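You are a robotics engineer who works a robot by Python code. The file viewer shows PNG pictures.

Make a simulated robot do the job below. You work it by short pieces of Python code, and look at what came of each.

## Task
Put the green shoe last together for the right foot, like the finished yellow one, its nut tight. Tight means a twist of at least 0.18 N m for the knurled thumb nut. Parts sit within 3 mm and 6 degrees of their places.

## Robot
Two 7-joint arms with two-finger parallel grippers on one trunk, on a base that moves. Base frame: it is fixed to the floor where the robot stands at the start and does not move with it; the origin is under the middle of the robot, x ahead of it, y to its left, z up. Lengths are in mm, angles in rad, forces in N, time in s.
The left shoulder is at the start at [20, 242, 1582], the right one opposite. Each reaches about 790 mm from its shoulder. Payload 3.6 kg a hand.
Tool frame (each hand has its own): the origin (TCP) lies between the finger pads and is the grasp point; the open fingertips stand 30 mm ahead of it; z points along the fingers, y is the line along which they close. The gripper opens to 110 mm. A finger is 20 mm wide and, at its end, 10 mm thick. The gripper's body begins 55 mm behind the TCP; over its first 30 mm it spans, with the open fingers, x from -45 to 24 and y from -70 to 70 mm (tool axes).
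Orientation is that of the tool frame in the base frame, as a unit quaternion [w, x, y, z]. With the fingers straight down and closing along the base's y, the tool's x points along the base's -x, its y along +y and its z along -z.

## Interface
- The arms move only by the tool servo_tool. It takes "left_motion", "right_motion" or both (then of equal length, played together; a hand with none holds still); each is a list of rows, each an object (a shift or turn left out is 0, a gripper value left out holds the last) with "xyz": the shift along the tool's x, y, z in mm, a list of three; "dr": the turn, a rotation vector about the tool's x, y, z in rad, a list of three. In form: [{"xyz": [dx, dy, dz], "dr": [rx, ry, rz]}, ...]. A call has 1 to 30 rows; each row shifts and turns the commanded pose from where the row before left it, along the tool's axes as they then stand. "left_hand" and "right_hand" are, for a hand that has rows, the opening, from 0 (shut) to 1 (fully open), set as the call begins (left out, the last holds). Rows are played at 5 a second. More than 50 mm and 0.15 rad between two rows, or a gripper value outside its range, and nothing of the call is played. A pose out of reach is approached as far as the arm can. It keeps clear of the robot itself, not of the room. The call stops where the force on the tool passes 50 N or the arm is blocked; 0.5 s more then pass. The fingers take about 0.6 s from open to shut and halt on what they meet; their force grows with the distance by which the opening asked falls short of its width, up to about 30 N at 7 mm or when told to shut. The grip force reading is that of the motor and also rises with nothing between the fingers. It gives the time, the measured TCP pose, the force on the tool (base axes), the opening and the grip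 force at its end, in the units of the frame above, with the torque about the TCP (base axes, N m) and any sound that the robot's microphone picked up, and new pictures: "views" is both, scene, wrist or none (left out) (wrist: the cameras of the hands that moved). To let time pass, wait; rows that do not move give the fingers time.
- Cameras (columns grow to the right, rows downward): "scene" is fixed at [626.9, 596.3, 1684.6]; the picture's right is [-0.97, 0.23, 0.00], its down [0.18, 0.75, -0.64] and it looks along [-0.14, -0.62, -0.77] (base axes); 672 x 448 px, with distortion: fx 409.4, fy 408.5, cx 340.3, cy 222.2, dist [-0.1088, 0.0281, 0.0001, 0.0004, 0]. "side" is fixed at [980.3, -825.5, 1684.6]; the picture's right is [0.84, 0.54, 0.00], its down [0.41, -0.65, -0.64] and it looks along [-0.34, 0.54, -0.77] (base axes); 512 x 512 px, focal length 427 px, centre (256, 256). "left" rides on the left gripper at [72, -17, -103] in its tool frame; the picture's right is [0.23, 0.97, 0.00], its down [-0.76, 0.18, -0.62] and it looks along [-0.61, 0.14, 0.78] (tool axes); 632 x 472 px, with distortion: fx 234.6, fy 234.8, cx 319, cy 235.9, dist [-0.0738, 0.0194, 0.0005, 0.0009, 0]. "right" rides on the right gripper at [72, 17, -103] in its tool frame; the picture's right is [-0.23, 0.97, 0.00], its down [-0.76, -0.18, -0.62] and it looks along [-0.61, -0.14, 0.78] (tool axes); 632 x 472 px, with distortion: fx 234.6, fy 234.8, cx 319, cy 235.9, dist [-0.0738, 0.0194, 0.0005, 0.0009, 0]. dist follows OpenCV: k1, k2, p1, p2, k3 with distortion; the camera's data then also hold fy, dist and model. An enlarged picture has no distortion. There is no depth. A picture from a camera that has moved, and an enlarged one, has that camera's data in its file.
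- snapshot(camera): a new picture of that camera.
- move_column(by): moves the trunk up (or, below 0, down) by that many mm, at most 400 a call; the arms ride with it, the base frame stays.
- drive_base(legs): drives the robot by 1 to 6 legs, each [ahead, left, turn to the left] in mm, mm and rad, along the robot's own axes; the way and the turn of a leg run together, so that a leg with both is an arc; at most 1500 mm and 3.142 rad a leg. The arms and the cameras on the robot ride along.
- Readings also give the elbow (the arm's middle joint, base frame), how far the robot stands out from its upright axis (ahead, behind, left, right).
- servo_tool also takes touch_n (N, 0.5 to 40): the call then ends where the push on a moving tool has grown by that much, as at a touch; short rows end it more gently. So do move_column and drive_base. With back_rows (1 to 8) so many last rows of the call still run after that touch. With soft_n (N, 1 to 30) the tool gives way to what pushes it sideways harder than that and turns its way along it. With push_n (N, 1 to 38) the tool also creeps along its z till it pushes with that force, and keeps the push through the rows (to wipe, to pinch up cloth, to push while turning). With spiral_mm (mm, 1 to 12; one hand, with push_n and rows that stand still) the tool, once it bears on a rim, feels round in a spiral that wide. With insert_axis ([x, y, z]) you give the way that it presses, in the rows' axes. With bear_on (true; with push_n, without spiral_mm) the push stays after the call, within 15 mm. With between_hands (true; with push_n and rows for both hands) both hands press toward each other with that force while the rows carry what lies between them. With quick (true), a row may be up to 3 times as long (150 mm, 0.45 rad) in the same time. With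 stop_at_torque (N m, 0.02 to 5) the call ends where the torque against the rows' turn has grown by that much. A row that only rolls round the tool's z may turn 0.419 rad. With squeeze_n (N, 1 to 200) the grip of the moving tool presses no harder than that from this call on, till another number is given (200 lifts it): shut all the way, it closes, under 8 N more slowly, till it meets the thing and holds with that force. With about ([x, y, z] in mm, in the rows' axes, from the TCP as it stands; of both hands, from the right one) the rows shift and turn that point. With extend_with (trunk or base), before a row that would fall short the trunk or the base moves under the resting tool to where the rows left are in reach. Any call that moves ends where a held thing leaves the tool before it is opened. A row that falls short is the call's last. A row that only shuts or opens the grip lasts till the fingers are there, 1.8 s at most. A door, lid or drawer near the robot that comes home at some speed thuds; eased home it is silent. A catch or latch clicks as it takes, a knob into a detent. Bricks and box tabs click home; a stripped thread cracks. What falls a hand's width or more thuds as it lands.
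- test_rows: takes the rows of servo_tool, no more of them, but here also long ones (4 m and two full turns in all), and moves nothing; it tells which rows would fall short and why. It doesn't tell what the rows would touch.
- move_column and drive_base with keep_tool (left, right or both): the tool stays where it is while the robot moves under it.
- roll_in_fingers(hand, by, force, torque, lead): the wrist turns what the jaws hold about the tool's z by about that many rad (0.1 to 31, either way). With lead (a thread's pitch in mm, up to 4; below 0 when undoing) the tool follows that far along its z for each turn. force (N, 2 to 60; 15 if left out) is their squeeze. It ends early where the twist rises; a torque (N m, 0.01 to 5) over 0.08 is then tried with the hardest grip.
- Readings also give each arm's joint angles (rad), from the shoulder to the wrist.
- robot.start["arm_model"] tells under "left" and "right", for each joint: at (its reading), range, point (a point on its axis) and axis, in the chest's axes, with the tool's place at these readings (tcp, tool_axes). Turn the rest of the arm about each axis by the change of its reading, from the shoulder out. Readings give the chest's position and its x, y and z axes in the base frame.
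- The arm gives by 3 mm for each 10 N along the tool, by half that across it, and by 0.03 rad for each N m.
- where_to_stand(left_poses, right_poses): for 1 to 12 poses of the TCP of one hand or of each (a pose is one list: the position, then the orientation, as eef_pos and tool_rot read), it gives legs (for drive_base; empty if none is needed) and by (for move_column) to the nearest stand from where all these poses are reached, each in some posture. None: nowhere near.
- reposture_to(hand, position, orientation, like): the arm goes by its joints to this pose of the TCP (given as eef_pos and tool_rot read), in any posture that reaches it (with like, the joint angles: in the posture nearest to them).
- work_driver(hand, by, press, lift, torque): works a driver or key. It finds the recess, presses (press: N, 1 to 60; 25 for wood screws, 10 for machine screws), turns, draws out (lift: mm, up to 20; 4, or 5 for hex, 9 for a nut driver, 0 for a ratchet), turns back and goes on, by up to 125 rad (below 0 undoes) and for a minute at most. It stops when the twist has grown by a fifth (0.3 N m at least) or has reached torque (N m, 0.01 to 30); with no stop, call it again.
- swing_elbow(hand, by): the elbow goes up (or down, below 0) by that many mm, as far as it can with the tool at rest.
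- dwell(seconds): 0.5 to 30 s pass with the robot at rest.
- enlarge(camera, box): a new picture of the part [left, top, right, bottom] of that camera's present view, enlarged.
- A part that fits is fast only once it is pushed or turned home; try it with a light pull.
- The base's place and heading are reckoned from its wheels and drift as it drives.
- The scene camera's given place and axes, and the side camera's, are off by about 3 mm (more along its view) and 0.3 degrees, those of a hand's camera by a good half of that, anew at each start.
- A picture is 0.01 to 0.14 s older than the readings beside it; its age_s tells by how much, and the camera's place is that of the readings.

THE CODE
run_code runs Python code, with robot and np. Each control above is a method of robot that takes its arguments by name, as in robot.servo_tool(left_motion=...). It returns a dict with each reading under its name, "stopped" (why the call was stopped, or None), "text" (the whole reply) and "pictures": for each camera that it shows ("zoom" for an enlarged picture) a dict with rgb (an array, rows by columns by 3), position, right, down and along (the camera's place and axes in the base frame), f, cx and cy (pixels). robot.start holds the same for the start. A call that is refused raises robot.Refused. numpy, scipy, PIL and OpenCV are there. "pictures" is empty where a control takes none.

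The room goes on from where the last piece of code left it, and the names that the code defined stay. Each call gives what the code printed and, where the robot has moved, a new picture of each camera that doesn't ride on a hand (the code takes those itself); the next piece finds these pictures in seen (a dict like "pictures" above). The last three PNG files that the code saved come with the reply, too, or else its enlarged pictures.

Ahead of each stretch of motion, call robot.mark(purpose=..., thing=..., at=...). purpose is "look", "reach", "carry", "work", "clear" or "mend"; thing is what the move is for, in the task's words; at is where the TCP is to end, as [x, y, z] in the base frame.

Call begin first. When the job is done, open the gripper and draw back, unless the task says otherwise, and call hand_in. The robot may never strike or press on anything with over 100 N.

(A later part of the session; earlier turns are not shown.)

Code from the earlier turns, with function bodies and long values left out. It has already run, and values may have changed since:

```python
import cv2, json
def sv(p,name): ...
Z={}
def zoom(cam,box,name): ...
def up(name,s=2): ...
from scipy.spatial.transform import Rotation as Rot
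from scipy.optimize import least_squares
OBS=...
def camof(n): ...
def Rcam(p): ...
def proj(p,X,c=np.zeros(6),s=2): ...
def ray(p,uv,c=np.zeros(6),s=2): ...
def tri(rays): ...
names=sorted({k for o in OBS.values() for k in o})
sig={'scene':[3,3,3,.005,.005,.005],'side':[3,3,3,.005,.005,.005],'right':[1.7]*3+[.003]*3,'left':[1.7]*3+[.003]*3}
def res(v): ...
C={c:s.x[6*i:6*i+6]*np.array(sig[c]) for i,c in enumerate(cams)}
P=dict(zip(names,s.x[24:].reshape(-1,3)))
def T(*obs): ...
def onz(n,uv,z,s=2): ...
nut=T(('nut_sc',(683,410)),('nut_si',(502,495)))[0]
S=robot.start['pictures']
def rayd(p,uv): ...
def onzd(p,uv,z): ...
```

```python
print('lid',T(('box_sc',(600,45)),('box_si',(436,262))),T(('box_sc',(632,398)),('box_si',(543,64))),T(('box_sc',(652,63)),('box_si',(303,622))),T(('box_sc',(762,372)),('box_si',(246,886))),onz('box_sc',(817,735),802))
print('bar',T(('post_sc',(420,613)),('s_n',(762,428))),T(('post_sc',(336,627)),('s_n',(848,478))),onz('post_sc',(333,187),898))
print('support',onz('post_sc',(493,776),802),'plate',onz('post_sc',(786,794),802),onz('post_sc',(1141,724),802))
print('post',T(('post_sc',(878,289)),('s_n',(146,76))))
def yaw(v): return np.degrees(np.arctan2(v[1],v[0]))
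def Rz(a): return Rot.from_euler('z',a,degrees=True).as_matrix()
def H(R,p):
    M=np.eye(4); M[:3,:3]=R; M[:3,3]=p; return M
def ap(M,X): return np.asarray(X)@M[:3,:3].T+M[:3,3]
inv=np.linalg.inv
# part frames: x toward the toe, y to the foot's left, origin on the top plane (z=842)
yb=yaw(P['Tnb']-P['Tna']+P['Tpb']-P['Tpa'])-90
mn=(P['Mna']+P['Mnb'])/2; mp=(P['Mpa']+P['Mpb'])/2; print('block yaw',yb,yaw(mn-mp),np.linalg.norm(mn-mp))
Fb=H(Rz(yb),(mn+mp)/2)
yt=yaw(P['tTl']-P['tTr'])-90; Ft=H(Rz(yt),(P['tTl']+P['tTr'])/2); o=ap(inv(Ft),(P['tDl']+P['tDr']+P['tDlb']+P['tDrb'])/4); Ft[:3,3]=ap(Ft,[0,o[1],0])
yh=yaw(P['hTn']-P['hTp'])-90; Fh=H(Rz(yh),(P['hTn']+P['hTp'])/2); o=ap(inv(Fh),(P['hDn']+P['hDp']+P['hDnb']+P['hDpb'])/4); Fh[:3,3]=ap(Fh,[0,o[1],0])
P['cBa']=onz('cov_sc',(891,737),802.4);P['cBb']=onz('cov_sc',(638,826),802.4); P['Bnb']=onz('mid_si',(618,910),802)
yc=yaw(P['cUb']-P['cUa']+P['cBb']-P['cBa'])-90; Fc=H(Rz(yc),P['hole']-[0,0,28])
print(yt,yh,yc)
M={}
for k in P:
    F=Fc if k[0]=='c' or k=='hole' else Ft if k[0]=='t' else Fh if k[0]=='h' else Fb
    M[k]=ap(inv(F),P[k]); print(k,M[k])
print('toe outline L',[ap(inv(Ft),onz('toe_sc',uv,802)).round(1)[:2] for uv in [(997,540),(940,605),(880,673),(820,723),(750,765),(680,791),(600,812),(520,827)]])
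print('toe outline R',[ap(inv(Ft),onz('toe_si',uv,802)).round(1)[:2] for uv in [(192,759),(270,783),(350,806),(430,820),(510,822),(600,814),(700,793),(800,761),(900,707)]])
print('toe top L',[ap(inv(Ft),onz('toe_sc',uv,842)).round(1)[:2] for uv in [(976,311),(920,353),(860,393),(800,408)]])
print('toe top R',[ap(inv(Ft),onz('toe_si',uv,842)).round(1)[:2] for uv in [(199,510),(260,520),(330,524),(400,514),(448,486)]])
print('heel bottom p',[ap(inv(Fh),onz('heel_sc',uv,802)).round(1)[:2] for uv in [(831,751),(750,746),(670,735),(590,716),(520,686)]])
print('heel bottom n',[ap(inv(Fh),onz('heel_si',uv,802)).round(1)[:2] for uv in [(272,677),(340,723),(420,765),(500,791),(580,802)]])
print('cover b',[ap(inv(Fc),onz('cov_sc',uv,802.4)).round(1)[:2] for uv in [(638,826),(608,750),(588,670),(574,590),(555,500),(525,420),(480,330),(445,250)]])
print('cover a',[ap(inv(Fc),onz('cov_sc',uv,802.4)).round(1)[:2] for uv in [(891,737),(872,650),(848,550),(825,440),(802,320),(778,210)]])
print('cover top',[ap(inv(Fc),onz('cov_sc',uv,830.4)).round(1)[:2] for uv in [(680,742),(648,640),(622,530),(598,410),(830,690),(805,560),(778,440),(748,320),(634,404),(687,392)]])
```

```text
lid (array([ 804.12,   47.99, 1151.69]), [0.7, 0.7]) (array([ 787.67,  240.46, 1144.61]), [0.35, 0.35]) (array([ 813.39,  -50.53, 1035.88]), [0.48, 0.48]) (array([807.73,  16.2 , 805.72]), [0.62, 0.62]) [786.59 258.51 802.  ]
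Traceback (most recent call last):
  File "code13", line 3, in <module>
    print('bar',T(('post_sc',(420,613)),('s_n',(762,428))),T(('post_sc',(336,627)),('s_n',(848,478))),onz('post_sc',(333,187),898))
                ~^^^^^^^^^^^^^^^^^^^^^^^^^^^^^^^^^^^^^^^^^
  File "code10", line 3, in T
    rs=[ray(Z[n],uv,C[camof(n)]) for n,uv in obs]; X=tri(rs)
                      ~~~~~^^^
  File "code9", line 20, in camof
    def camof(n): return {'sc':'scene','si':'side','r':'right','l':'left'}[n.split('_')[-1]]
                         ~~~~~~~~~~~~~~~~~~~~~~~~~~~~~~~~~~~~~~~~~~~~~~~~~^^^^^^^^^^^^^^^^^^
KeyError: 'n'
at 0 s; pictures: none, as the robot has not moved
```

```python
Z['n_si']=Z['s_n']
print('bar',T(('post_sc',(420,613)),('n_si',(762,428))),T(('post_sc',(336,627)),('n_si',(848,478))),onz('post_sc',(333,187),898))
print('support',onz('post_sc',(493,776),802),'plate',onz('post_sc',(786,794),802),onz('post_sc',(1141,724),802))
print('post',T(('post_sc',(878,289)),('n_si',(146,76))))
def yaw(v): return np.degrees(np.arctan2(v[1],v[0]))
def Rz(a): return Rot.from_euler('z',a,degrees=True).as_matrix()
def H(R,p):
    M=np.eye(4); M[:3,:3]=R; M[:3,3]=p; return M
def ap(M,X): return np.asarray(X)@M[:3,:3].T+M[:3,3]
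inv=np.linalg.inv
yb=yaw(P['Tnb']-P['Tna']+P['Tpb']-P['Tpa'])-90
mn=(P['Mna']+P['Mnb'])/2; mp=(P['Mpa']+P['Mpb'])/2; print('block yaw',yb,yaw(mn-mp),np.linalg.norm(mn-mp))
Fb=H(Rz(yb),(mn+mp)/2)
yt=yaw(P['tTl']-P['tTr'])-90; Ft=H(Rz(yt),(P['tTl']+P['tTr'])/2); o=ap(inv(Ft),(P['tDl']+P['tDr']+P['tDlb']+P['tDrb'])/4); Ft[:3,3]=ap(Ft,[0,o[1],0])
yh=yaw(P['hTn']-P['hTp'])-90; Fh=H(Rz(yh),(P['hTn']+P['hTp'])/2); o=ap(inv(Fh),(P['hDn']+P['hDp']+P['hDnb']+P['hDpb'])/4); Fh[:3,3]=ap(Fh,[0,o[1],0])
P['cBa']=onz('cov_sc',(891,737),802.4);P['cBb']=onz('cov_sc',(638,826),802.4); P['Bnb']=onz('mid_si',(618,910),802)
yc=yaw(P['cUb']-P['cUa']+P['cBb']-P['cBa'])-90; Fc=H(Rz(yc),P['hole']-[0,0,28])
print(yt,yh,yc)
M={}
for k in P:
    F=Fc if k[0]=='c' or k=='hole' else Ft if k[0]=='t' else Fh if k[0]=='h' else Fb
    M[k]=ap(inv(F),P[k]); print(k,M[k])
def ol(F,n,z,l): return [ap(inv(F),onz(n,uv,z)).round(1)[:2].tolist() for uv in l]
print('toe outline L',ol(Ft,'toe_sc',802,[(997,540),(940,605),(880,673),(820,723),(750,765),(680,791),(600,812),(520,827)]))
print('toe outline R',ol(Ft,'toe_si',802,[(192,759),(270,783),(350,806),(430,820),(510,822),(600,814),(700,793),(800,761),(900,707)]))
print('toe top L',ol(Ft,'toe_sc',842,[(976,311),(920,353),(860,393),(800,408)]))
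print('toe top R',ol(Ft,'toe_si',842,[(199,510),(260,520),(330,524),(400,514),(448,486)]))
print('heel bottom p',ol(Fh,'heel_sc',802,[(831,751),(750,746),(670,735),(590,716),(520,686)]))
print('heel bottom n',ol(Fh,'heel_si',802,[(272,677),(340,723),(420,765),(500,791),(580,802)]))
print('cover b',ol(Fc,'cov_sc',802.4,[(638,826),(608,750),(588,670),(574,590),(555,500),(525,420),(480,330),(445,250)]))
print('cover a',ol(Fc,'cov_sc',802.4,[(891,737),(872,650),(848,550),(825,440),(802,320),(778,210)]))
print('cover top',ol(Fc,'cov_sc',830.4,[(680,742),(648,640),(622,530),(598,410),(830,690),(805,560),(778,440),(748,320),(634,404),(687,392)]))
```

```text
bar (array([ 795.37, -626.46,  903.51]), [0.76, 0.76]) (array([ 823.97, -624.89,  903.48]), [0.32, 0.32]) [ 823.98 -946.83  898.  ]
support [ 791.69 -670.85  802.  ] plate [ 683.73 -634.01  802.  ] [ 546.39 -647.04  802.  ]
post (array([ 617.38, -659.17,  985.57]), [0.28, 0.28])
block yaw -85.09942296479329 -84.91930550495503 49.50282036956064
21.253667865246726 -192.28189960568207 -84.23191671280598
Bna [ 24.76 -28.57 -39.5 ]
Bnb [ 24.53  23.22 -40.  ]
Bpa [-24.69 -23.39 -39.67]
Bpb [-24.7   21.13 -40.05]
Ina [ 12.66 -10.85   0.09]
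Inb [12.71 10.96  0.02]
Ipa [-12.6  -11.03   0.21]
Ipb [-12.75  10.84   0.1 ]
Mna [24.78 -6.45  0.02]
Mnb [24.73  6.6  -0.13]
Mpa [-24.77  -6.62   0.07]
Mpb [-24.73   6.46   0.04]
Tna [ 24.66 -24.84  -0.08]
Tnb [24.64 19.72 -0.13]
Tpa [-24.8  -20.87  -0.01]
Tpb [-24.78  18.75   0.02]
cBb [-44.71  17.79  -0.07]
cUa [-44.78 -10.62  28.1 ]
cUb [-44.74  10.31  27.96]
hBn [ -0.07  21.27 -39.47]
hBp [ -0.04 -23.25 -39.64]
hDn [12.23 10.4  -0.49]
hDnb [ 12.3   10.48 -25.9 ]
hDp [ 12.29 -10.37  -0.45]
hDpb [ 12.23 -10.51 -25.91]
hK [-45.53  -0.13  22.98]
hNn [ 0.59  5.99 -0.37]
hNp [ 0.64 -6.15 -0.37]
hSn [-19.86  17.82   0.12]
hSp [-19.76 -18.3    0.19]
hTn [-0.   18.75  0.02]
hTp [ -0.   -20.69  -0.02]
hUn [-19.95  10.29  28.01]
hUp [-19.92 -10.73  28.13]
hole [-0. -0. 28.]
stud [-0.1  -0.09 41.93]
tBl [  0.24  23.21 -40.45]
tBr [ -0.05 -28.79 -39.03]
tDl [-12.14  10.43  -0.36]
tDlb [-12.18  10.38 -26.05]
tDr [-12.18 -10.3   -0.34]
tDrb [-12.12 -10.5  -26.09]
tNl [-0.57  5.95 -0.34]
tNr [-0.63 -6.   -0.17]
tTl [-0.   19.68 -0.04]
tTr [ -0.   -24.97   0.04]
cBa [-44.67 -18.3   -0.07]
toe outline L [[0.4, 23.6], [11.5, 27.8], [22.9, 32.2], [32.8, 34.3], [43.0, 34.8], [51.8, 33.3], [61.2, 30.5], [70.1, 27.0]]
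toe outline R [[-0.3, -27.9], [10.0, -30.1], [20.4, -32.0], [30.5, -32.5], [40.2, -30.9], [50.9, -27.5], [62.3, -21.6], [73.6, -13.8], [84.3, -2.2]]
toe top L [[0.1, 19.6], [8.9, 21.1], [18.0, 22.1], [24.9, 20.0]]
toe top R [[0.2, -24.9], [7.8, -25.2], [16.2, -24.3], [24.2, -20.9], [29.0, -15.1]]
heel bottom p [[-0.1, -23.0], [-9.5, -22.2], [-18.9, -20.5], [-28.4, -17.7], [-37.0, -13.5]]
heel bottom n [[0.3, 20.8], [-10.7, 20.8], [-22.3, 19.3], [-32.0, 15.8], [-40.1, 10.4]]
cover b [[-44.7, 17.8], [-33.8, 18.9], [-22.7, 18.6], [-11.6, 17.5], [1.2, 16.6], [13.4, 17.6], [27.8, 20.3], [40.7, 22.0]]
cover a [[-44.7, -18.3], [-32.7, -19.3], [-18.7, -20.3], [-3.0, -21.8], [14.3, -23.7], [30.8, -25.1]]
cover top [[-44.7, 10.3], [-30.7, 10.7], [-15.5, 9.9], [1.1, 8.5], [-44.7, -10.5], [-27.4, -12.4], [-10.8, -13.6], [6.4, -14.5], [0.3, 3.6], [-0.4, -3.7]]
at 0 s; pictures: none, as the robot has not moved
```

```python
AM=robot.start['arm_model']
def fk(hand,q):
    m=AM[hand]; Tm=np.eye(4); pts=[]; ax=[]
    for i in range(7):
        p=np.array(m['point'][i]); a=np.array(m['axis'][i]); a=a/np.linalg.norm(a)
        pts.append(ap(Tm,p)); ax.append(Tm[:3,:3]@a)
        R=Rot.from_rotvec(a*(q[i]-m['at'][i])).as_matrix(); Tm=Tm@H(R,p-R@p)
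    return Tm@H(np.array(m['tool_axes']).T,m['tcp']),np.array(pts),np.array(ax)
def Rdown(h): # tool x heading h (deg), fingers down
    x=np.array([np.cos(np.radians(h)),np.sin(np.radians(h)),0]); z=np.array([0,0,-1.]); return np.stack([x,np.cross(z,x),z],1)
def follow(hand,q,Tt,n=40):
    q=np.array(q,float); T0=fk(hand,q)[0]; rv=Rot.from_matrix(Tt[:3,:3]@T0[:3,:3].T).as_rotvec(); rg=np.array(AM[hand]['range'])
    for s in np.r_[np.linspace(0,1,n),[1]*5]:
        Tc,pts,ax=fk(hand,q); pd=T0[:3,3]*(1-s)+Tt[:3,3]*s; Rd=Rot.from_rotvec(rv*s).as_matrix()@T0[:3,:3]
        e=np.r_[(pd-Tc[:3,3])/300,Rot.from_matrix(Rd@Tc[:3,:3].T).as_rotvec()]
        J=np.r_[np.cross(ax,Tc[:3,3]-pts).T/300,ax.T]
        q=np.clip(q+J.T@np.linalg.solve(J@J.T+1e-4*np.eye(6),e),rg[:,0],rg[:,1])
    Tc,pts,_=fk(hand,q); return q,np.linalg.norm(Tc[:3,3]-Tt[:3,3]),pts
def pose7(Tm):
    q=Rot.from_matrix(Tm[:3,:3]).as_quat(); return [float(v) for v in list(Tm[:3,3])+[q[3],q[0],q[1],q[2]]]
Ft2=Fb@H(np.eye(3),[25.2,0,0]); Fh2=Fb@H(np.eye(3),[-25.2,0,0]); Fc2=Fb.copy()
Gt=H(Rdown(188),[33,1,-7]); Gh=H(Rdown(-2),[-11.5,-0.8,-6]); Gc=H(Rdown(-5),[-5,-2.3,32.5])
Lp=[Ft@Gt,Ft2@Gt,Fh@Gh,Fh2@Gh,Fc@Gc,Fc2@Gc]
Rp=[H(Rdown(205),nut+[0,0,19]),H(Rdown(205),P['stud']+[0,0,33])]
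ch=np.array([250,-300,1332.])
for hand,L in [('left',Lp),('right',Rp)]:
    q=AM[hand]['at']; T0=fk(hand,q)[0]; T0[2,3]+=1582-ch[2]; q,e,pts=follow(hand,q,T0); print(hand,q,e,pts[3]+ch)
    for Tt in L:
        Tc=Tt.copy(); Tc[:3,3]-=ch; q,e,pts=follow(hand,q,Tc); print(Tt[:3,3],q,round(e,1),pts[3]+ch)
print(robot.where_to_stand(left_poses=[pose7(t) for t in Lp],right_poses=[pose7(t) for t in Rp])['text'])
zoom('scene',[380,130,672,410],'base_sc'); up('base_sc')
```

```text
left [ 0.32 -0.4  -0.05  2.1   0.16 -2.86  0.93] 212.04306765730286 [ 386.94 -181.43 1069.24]
[533.55 -63.96 835.01] [-0.16 -0.19  0.14  1.86  0.53 -2.06  1.01] 0.0 [ 248.43 -113.8  1024.6 ]
[ 662.58 -326.74  835.  ] [ 0.53 -0.25 -0.66  0.89  0.68 -1.75 -0.13] 0.0 [ 438.71 -153.83 1086.52]
[648.67 -25.09 836.04] [ 0.2   0.12 -0.04  1.45  0.79 -2.01  0.44] 0.0 [ 359.33  -22.55 1034.12]
[ 652.68 -232.35  836.  ] [ 0.25 -0.4   0.03  1.25  0.15 -1.85  2.31] 22.9 [ 370.16 -179.1  1061.31]
[613.27 286.99 834.97] [ 0.42  0.5   0.5   0.79  0.71 -1.69  1.4 ] 0.0 [ 402.23  103.11 1098.53]
[ 653.89 -264.06  874.5 ] [ 0.27 -0.4  -0.11  1.31  0.29 -2.02  2.45] 21.8 [ 374.36 -182.91 1064.66]
right [ 1.29  1.08 -1.15  1.73  2.23 -2.18  1.37] 2.477747184196161e-13 [ 435.64 -804.7  1296.47]
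[ 735.23 -696.1   835.15] [ 0.81  0.6  -1.07  0.76  1.5  -1.36  0.05] 0.0 [ 476.16 -695.88 1154.43]
[ 656.51 -268.75  916.93] [ 0.89  0.02 -1.33  1.23  1.44 -1.84  1.28] 0.0 [ 516.48 -519.93 1140.59]
legs: [[225.0, -300.0, 0.0]]
by: -400.0
at 0 s; pictures: scene, side, base_sc.png
```

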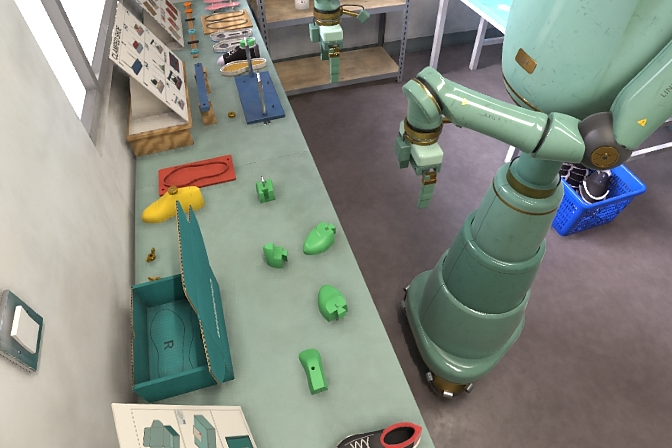

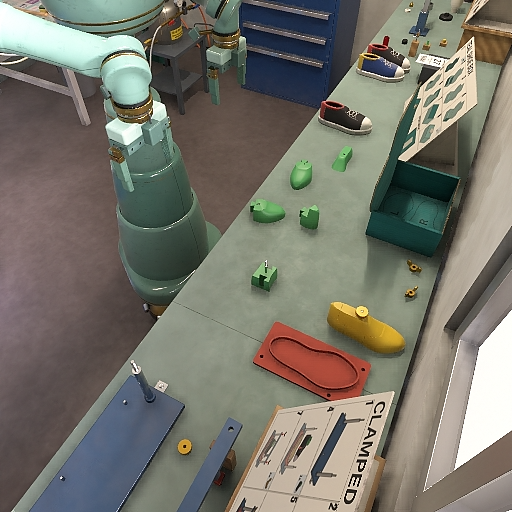

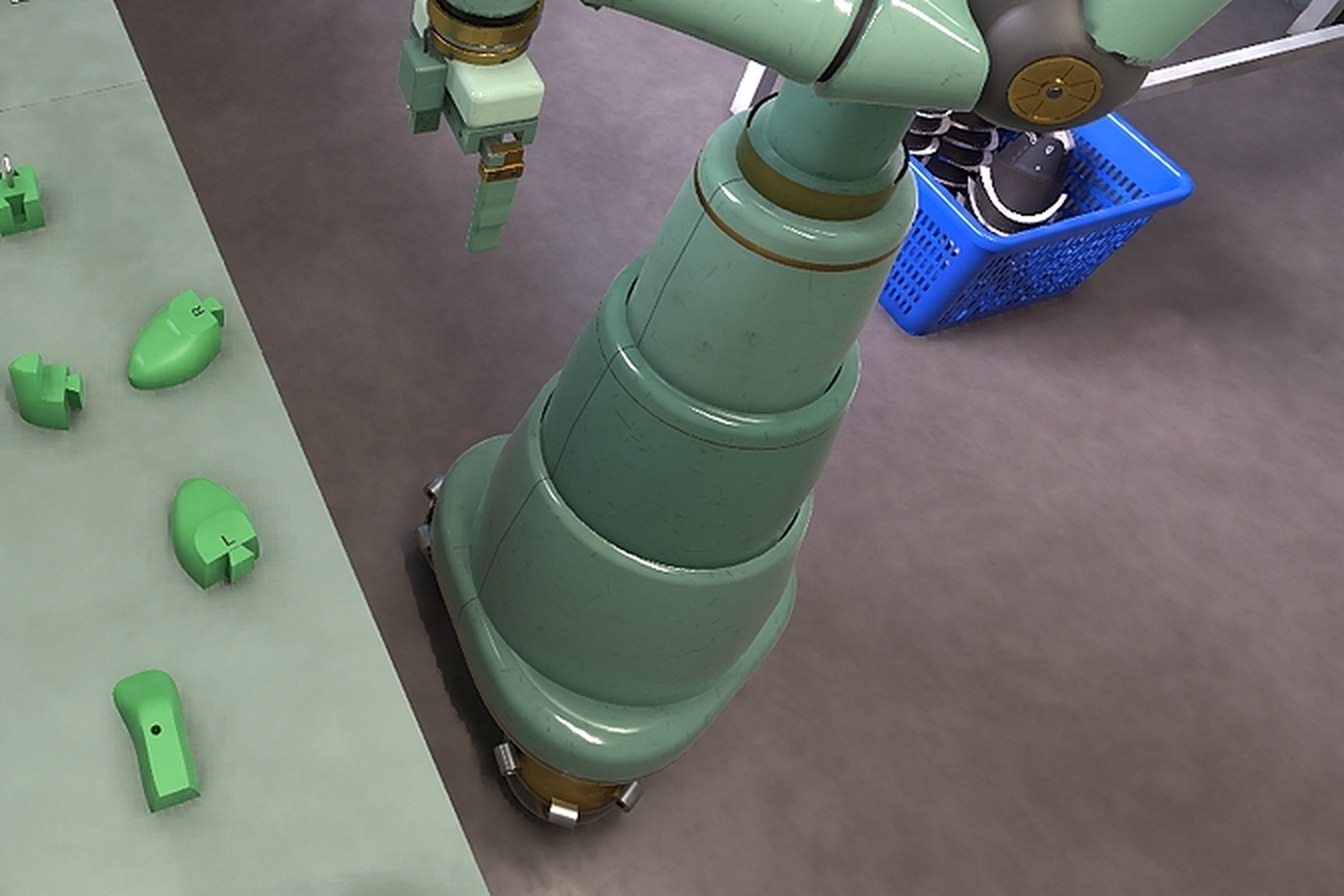

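```python
robot.mark(purpose='reach',thing='right toe part of the green shoe last',at=[534,-64,835])
r=robot.drive_base(legs=[[250,-300,0]]); last=r
print(r['text'])
```

```text
time_s: 3.5
left_eef_pos: [599.6, -252.6, 1103.3]
left_tool_rot: [0.0, -0.003, 1.0, 0.0]
left_wrist_force: [-0.2, 0.0, 0.8]
left_ft_torque: [0.0, -0.03, -0.02]
left_opening: 109.8
left_grip_force: 0.0
left_joint angles: [0.209, -0.063, -0.602, 1.499, 0.789, -2.11, 1.335]
left_elbow: [360.3, -88.4, 1286.3]
right_eef_pos: [693.7, -658.5, 1155.0]
right_tool_rot: [0.001, -0.003, 1.0, 0.0]
right_wrist_force: [0.2, -1.0, 0.5]
right_ft_torque: [0.0, 0.0, 0.02]
right_opening: 109.7
right_grip_force: 0.1
right_joint angles: [0.784, 0.895, -1.148, 1.415, 1.583, -1.531, 0.927]
right_elbow: [435.7, -763.4, 1440.4]
trunk travel left (down, up): [-695.0, 68.0]
robot x, y, heading: [253.7, -294.7, 0.007]
stands out: [495.0, 326.0, 302.0, 540.0]
chest position: [254.5, -295.4, 1581.5]
chest axes: [[1.0, 0.0064, -0.0011], [-0.0064, 1.0, -0.0004], [0.0011, 0.0004, 1.0]]
at 3 s; pictures: scene, side
```

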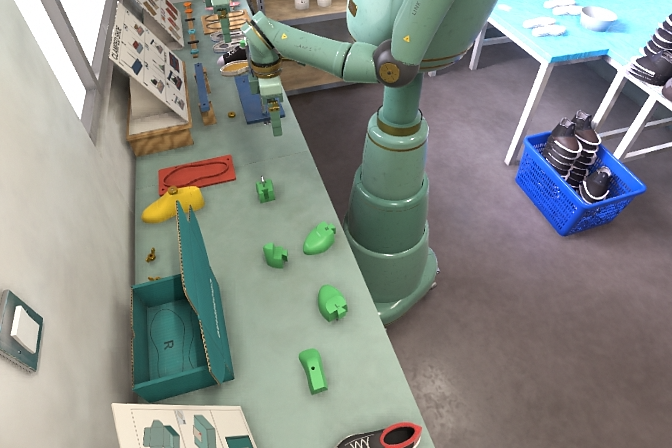

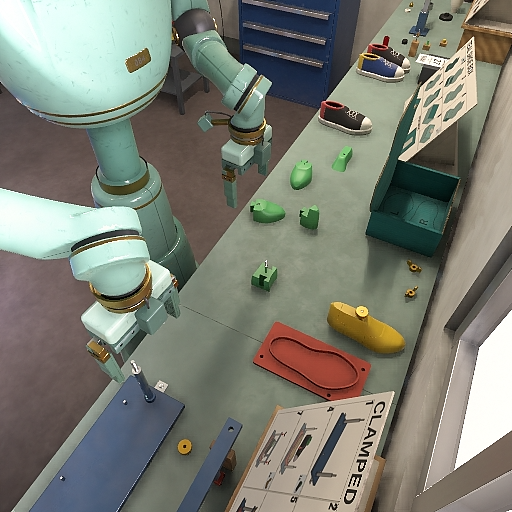

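```python
def show(r,hands=('left','right')):
    print('t',r['time_s'],'stopped',r['stopped'],'chest',r['chest position'])
    for h in hands: print(h,r[h+'_eef_pos'],np.array2string(np.array(r[h+'_tool_rot']),precision=4),'F',r[h+'_wrist_force'],'T',r[h+'_ft_torque'],'open',r[h+'_opening'],'grip',r[h+'_grip_force'],'\n   q',r[h+'_joint angles'],'elbow',r[h+'_elbow'])
    ex=[l for l in r['text'].split('\n') if not l.startswith(('left_','right_','time_s','trunk','robot x','stands','chest'))]
    if ex: print(ex)
r=robot.move_column(by=-140,keep_tool='right'); show(r)
if not r['stopped']:
    r=robot.move_column(by=-120,keep_tool='both'); show(r)
last=r
r=robot.snapshot(camera='left'); sv(r['pictures']['left'],'l.png'); print(r.keys())
```

```text
t 6.1 stopped None chest [260.4, -297.1, 1442.1]
left [601.6, -252.9, 964.0] [ 0.    -0.003  1.     0.   ] F [0.9, -0.1, 0.1] T [-0.01, 0.01, 0.01] open 109.8 grip 0.1 
   q [0.206, -0.065, -0.602, 1.518, 0.785, -2.121, 1.34] elbow [363.0, -89.8, 1141.1]
right [692.4, -661.1, 1154.3] [ 0.001 -0.003  1.     0.   ] F [0.6, 0.2, -0.7] T [-0.02, 0.0, 0.04] open 109.7 grip 0.1 
   q [1.018, 1.061, -1.121, 1.702, 1.902, -1.883, 1.183] elbow [436.3, -798.2, 1357.7]
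t 7.2 stopped None chest [262.0, -295.7, 1425.3]
left [601.5, -252.9, 964.0] [ 0.    -0.003  1.     0.   ] F [0.0, -0.1, 0.3] T [0.02, 0.0, 0.0] open 109.8 grip 0.1 
   q [0.195, -0.086, -0.576, 1.576, 0.813, -2.215, 1.372] elbow [356.5, -93.7, 1128.4]
right [693.0, -659.1, 1155.2] [ 0.001 -0.003  1.     0.   ] F [-0.7, 0.5, -0.2] T [-0.01, 0.0, -0.03] open 109.7 grip 0.0 
   q [1.056, 1.073, -1.119, 1.724, 1.95, -1.93, 1.216] elbow [438.4, -798.4, 1349.9]
['left hand out of reach, approached as far as the arm can: row 1']
dict_keys(['stopped', 'text', 'taken', 'pictures'])
at 7 s; pictures: scene, side, l.png
```

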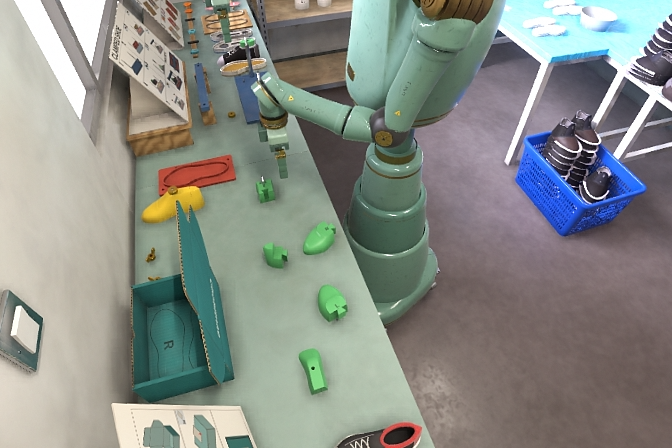

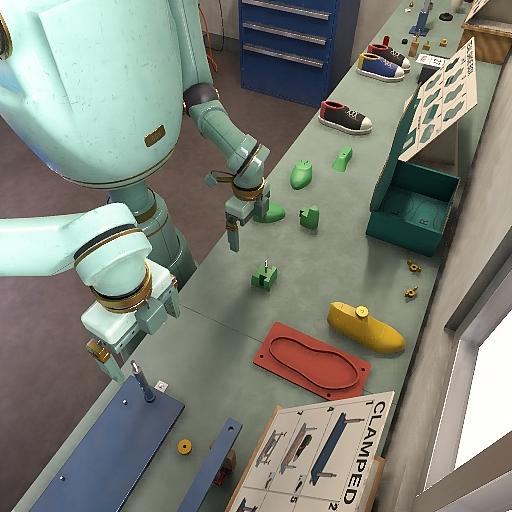

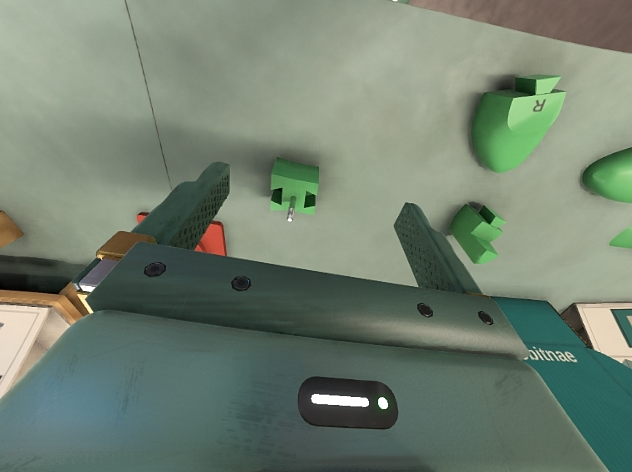

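```python
zoom('left',[240,148,352,232],'m1_l'); zoom('left',[440,62,600,182],'t1_l'); zoom('left',[425,192,537,276],'h1_l')
for n in ['m1_l','t1_l','h1_l']: up(n); print({a:b for a,b in Z[n].items() if a!='rgb'})
```

```text
{'position': array([ 528.7, -271.7, 1067.6]), 'right': array([-0.23,  0.97,  0.  ]), 'down': array([0.76, 0.18, 0.63]), 'along': array([ 0.61,  0.15, -0.78]), 'f': 1293.7, 'cx': 446.0, 'cy': 494.0, 'age_s': 0.042}
{'position': array([ 528.7, -271.7, 1067.6]), 'right': array([-0.23,  0.97,  0.  ]), 'down': array([0.76, 0.18, 0.63]), 'along': array([ 0.61,  0.15, -0.78]), 'f': 834.8, 'cx': -439.9, 'cy': 665.7, 'age_s': 0.042}
{'position': array([ 528.7, -271.7, 1067.6]), 'right': array([-0.23,  0.97,  0.  ]), 'down': array([0.76, 0.18, 0.63]), 'along': array([ 0.61,  0.15, -0.78]), 'f': 1209.8, 'cx': -554.1, 'cy': 247.1, 'age_s': 0.042}
at 7 s; pictures: m1_l.png, t1_l.png, h1_l.png
```

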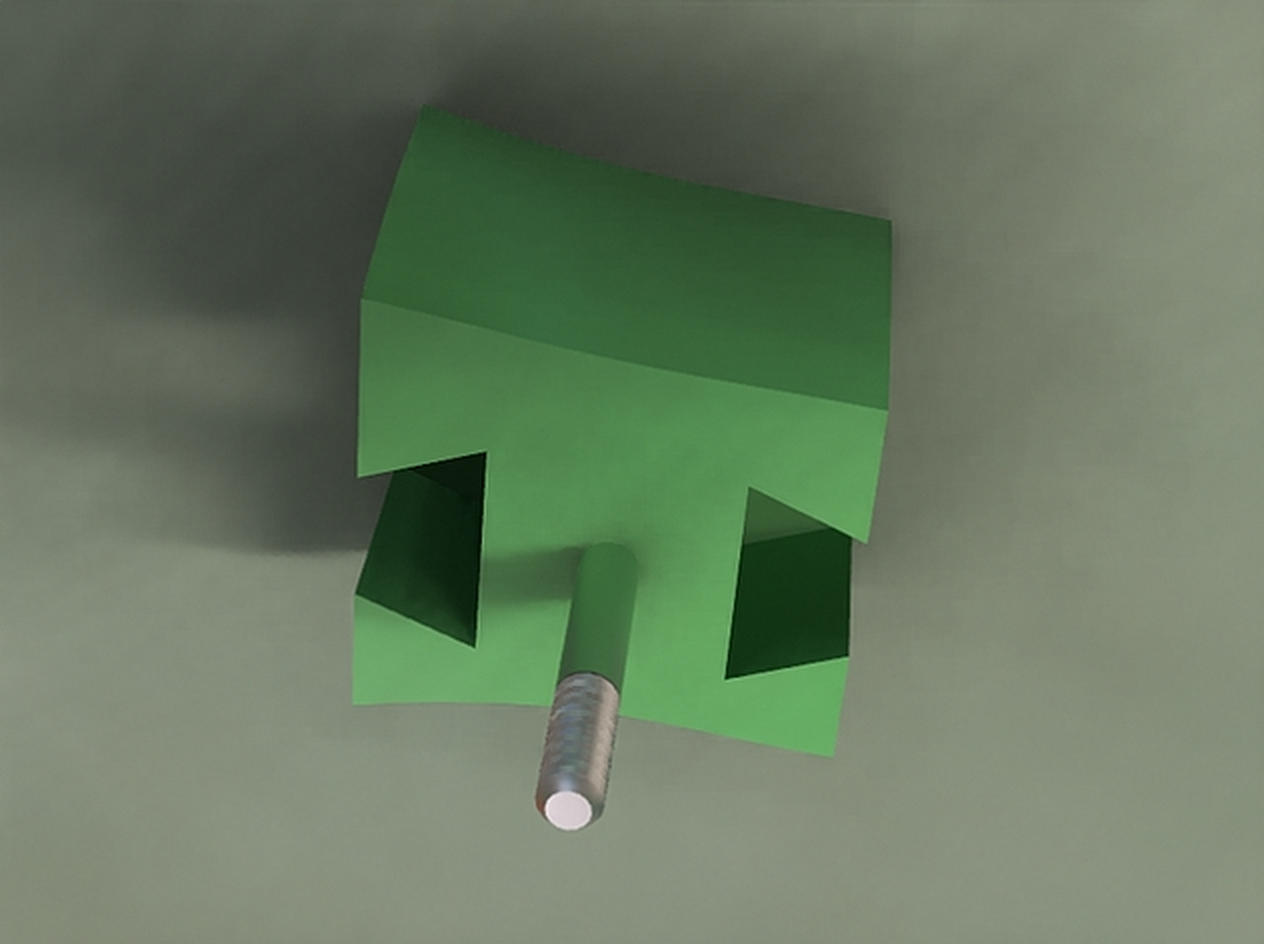

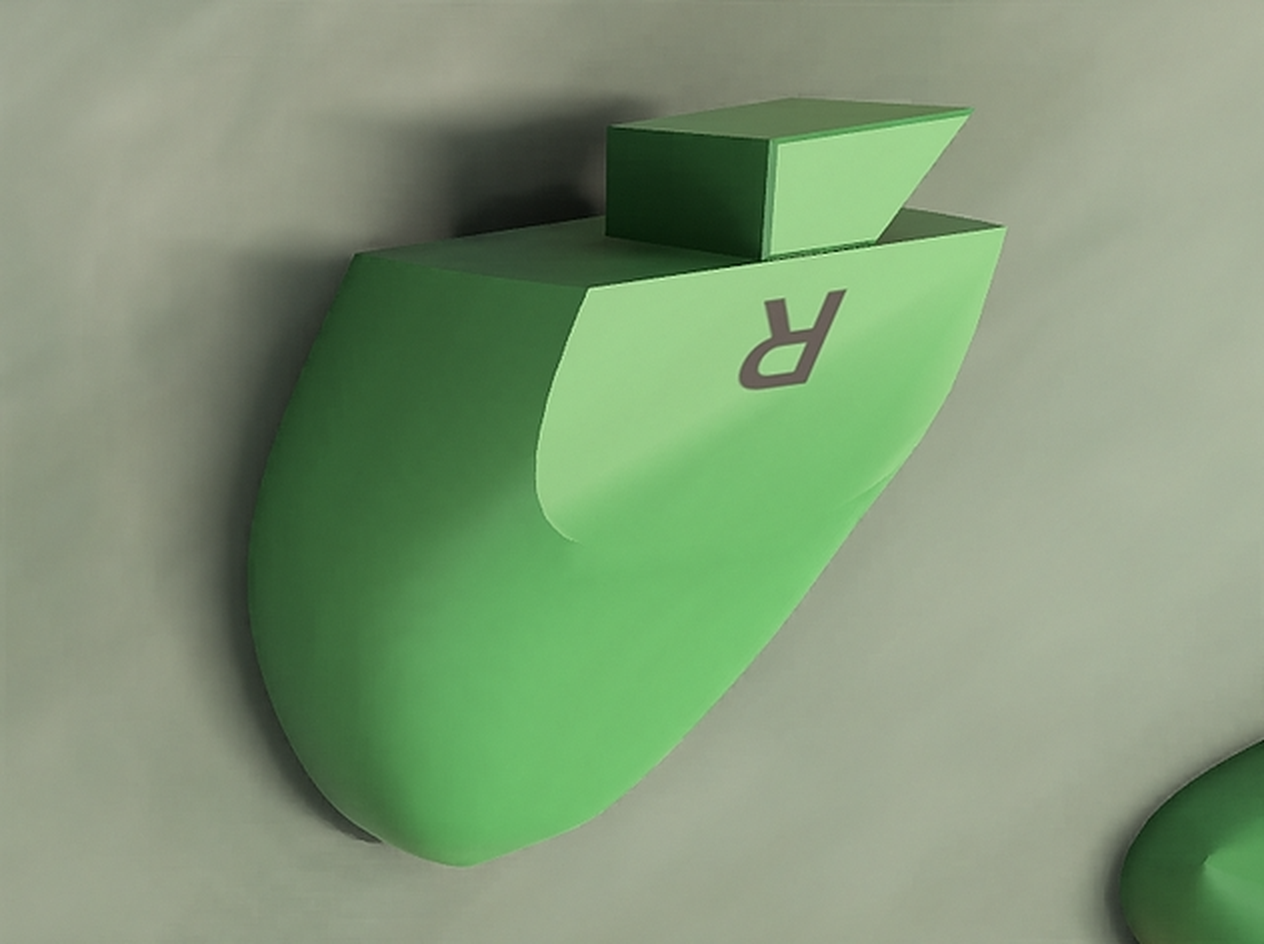

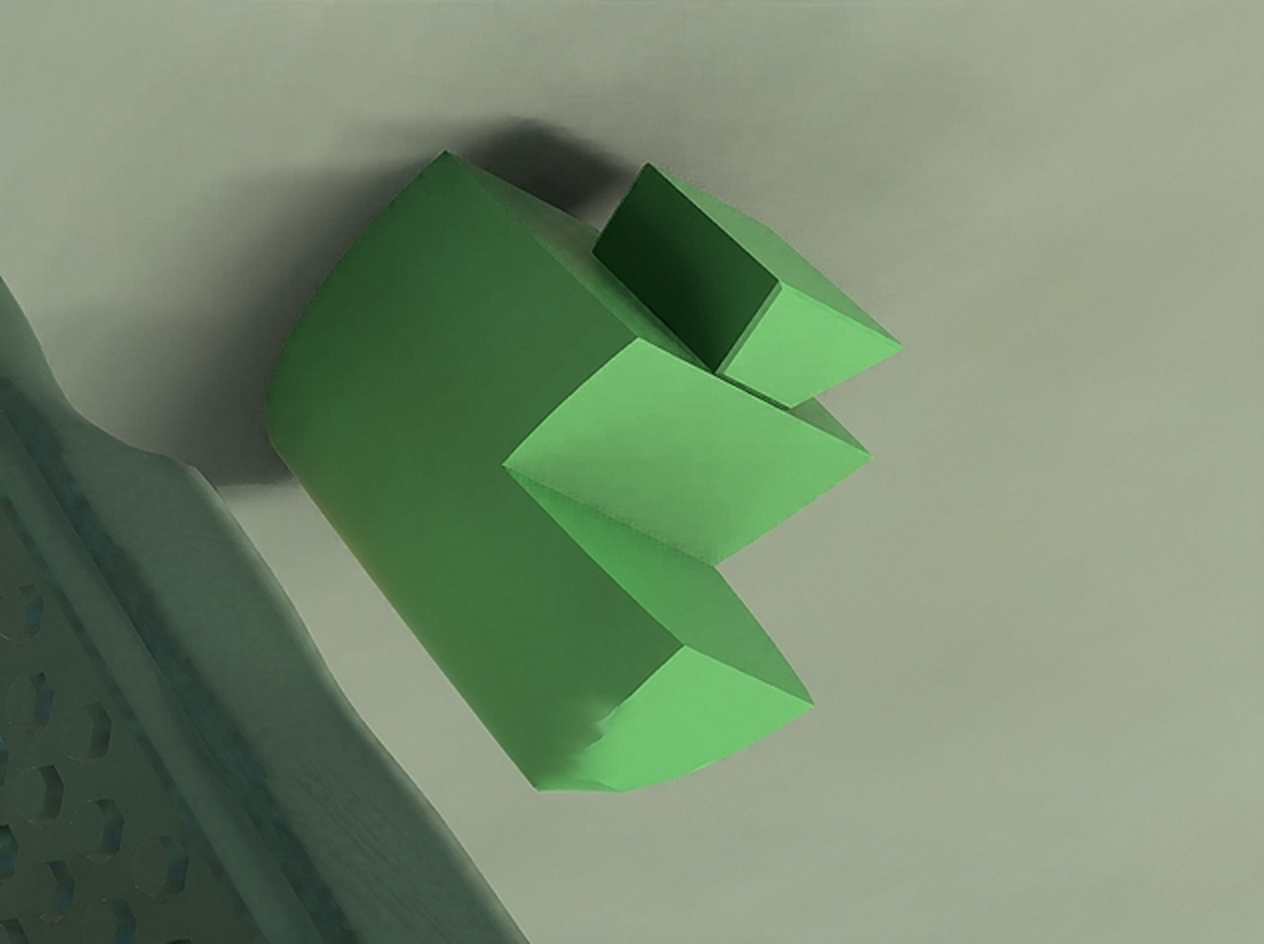

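```python
OBS['m1_l']=dict(Tna=(361,298),Mna=(358,477),Ina=(486,452),Inb=(475,648),Mnb=(355,594),Tnb=(353,705),Tpb=(834,757),Mpb=(849,656),Ipb=(725,680),Ipa=(749,487),Mpa=(867,544),Tpa=(888,410),Bpa=(892,221),Bna=(425,104),stud=(568.5,810.5))
OBS['t1_l']=dict(tTr=(589,288),tTl=(1005,227),tDr=(770,139),tDl=(974,108),tDrb=(608,125),tBr=(356,254),tNr=(762,259),tNrb=(605,235))
OBS['h1_l']=dict(hBn=(446,151),hTn=(639,338),hTp=(871,455),hSn=(503,465),hSp=(716,566),hUn=(685,646),hUp=(814,705),hK=(538,790),hDn=(778,280),hDp=(903,346),hDnb=(649,162),hNn=(716,372),hNnb=(592,251))
OBS['heel_r']['hNnb']=(566,260); del OBS['t1_l']['tNrb']; OBS['mid_si'].pop('Bnb',None)
CAMID={'m1_l':'L1','t1_l':'L1','h1_l':'L1'}
def camof(n): return CAMID.get(n) or {'sc':'scene','si':'side','r':'right','l':'left'}[n.split('_')[-1]]
sig['L1']=[50]*3+[.05]*3; cams=['scene','side','right','left','L1']
def BA():
    global C,names
    names=sorted({k for o in OBS.values() for k in o}); nc=6*len(cams)
    X0=np.array([tri([ray(Z[n],o[k]) for n,o in OBS.items() if k in o]) for k in names])
    def res(v):
        Cc={c:v[6*i:6*i+6]*np.array(sig[c]) for i,c in enumerate(cams)}; X=v[nc:].reshape(-1,3); out=list(v[:nc])
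        for n,o in OBS.items():
            idx=[names.index(k) for k in o]
            out+=list(((proj(Z[n],X[idx],Cc[camof(n)])-np.array(list(o.values())))/1.0).ravel())
        return np.array(out)
    s=least_squares(res,np.r_[np.zeros(nc),X0.ravel()],loss='soft_l1',f_scale=2)
    C={c:s.x[6*i:6*i+6]*np.array(sig[c]) for i,c in enumerate(cams)}; P.update(zip(names,s.x[nc:].reshape(-1,3)))
    print('rms',np.sqrt(np.mean(s.fun[nc:]**2)), np.abs(s.fun[nc:]).max())
    for c in cams: print(c,C[c][:3],np.degrees(C[c][3:]))
BA()
for k in ['stud','Tna','tTl','hTn','hole']: print(k,P[k])
def projfull(cam,X):
    p=S[cam]; q=(np.array(X)-p['position'])@Rcam(p).T; x=q[:2]/q[2]
    if 'dist' in p: r2=x@x; x=x*(1+p['dist'][0]*r2+p['dist'][1]*r2*r2)
    return x*p['f']+[p['cx'],p['cy']]
def zat(cam,X,w,name):
    u,v=projfull(cam,X); Hh,W=S[cam]['rgb'].shape[:2]; h=w*Hh/W
    u=np.clip(u,w/2,W-w/2); v=np.clip(v,h/2,Hh-h/2)
    zoom(cam,[int(round(t)) for t in (u-w/2,v-h/2,u+w/2,v+h/2)],name); up(name)
zat('scene',[601,-253,950],72,'f_sc'); zat('side',[601,-253,950],72,'f_si'); zoom('left',[170,100,470,324],'f_l'); up('f_l'); CAMID['f_l']='L1'
```

```text
rms 0.634388076288643 4.104131493750856
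scene [-0.06 -0.24 -2.58] [-0.24 -0.1   0.13]
side [ 0.05 -1.3   0.62] [ 0.1   0.04 -0.02]
right [-0.17 -0.01 -0.63] [-0.03 -0.02 -0.06]
left [0.17 0.51 1.26] [0.1  0.01 0.09]
L1 [-1.54 -0.09  0.37] [0.06 0.3  0.06]
stud [ 656.42 -268.73  884.06]
Tna [ 633.89 -295.53  842.06]
tTl [495.97 -58.45 841.97]
hTn [633.18 -41.62 842.13]
hole [616.01 282.36 830.44]
at 7 s; pictures: f_sc.png, f_si.png, f_l.png
```

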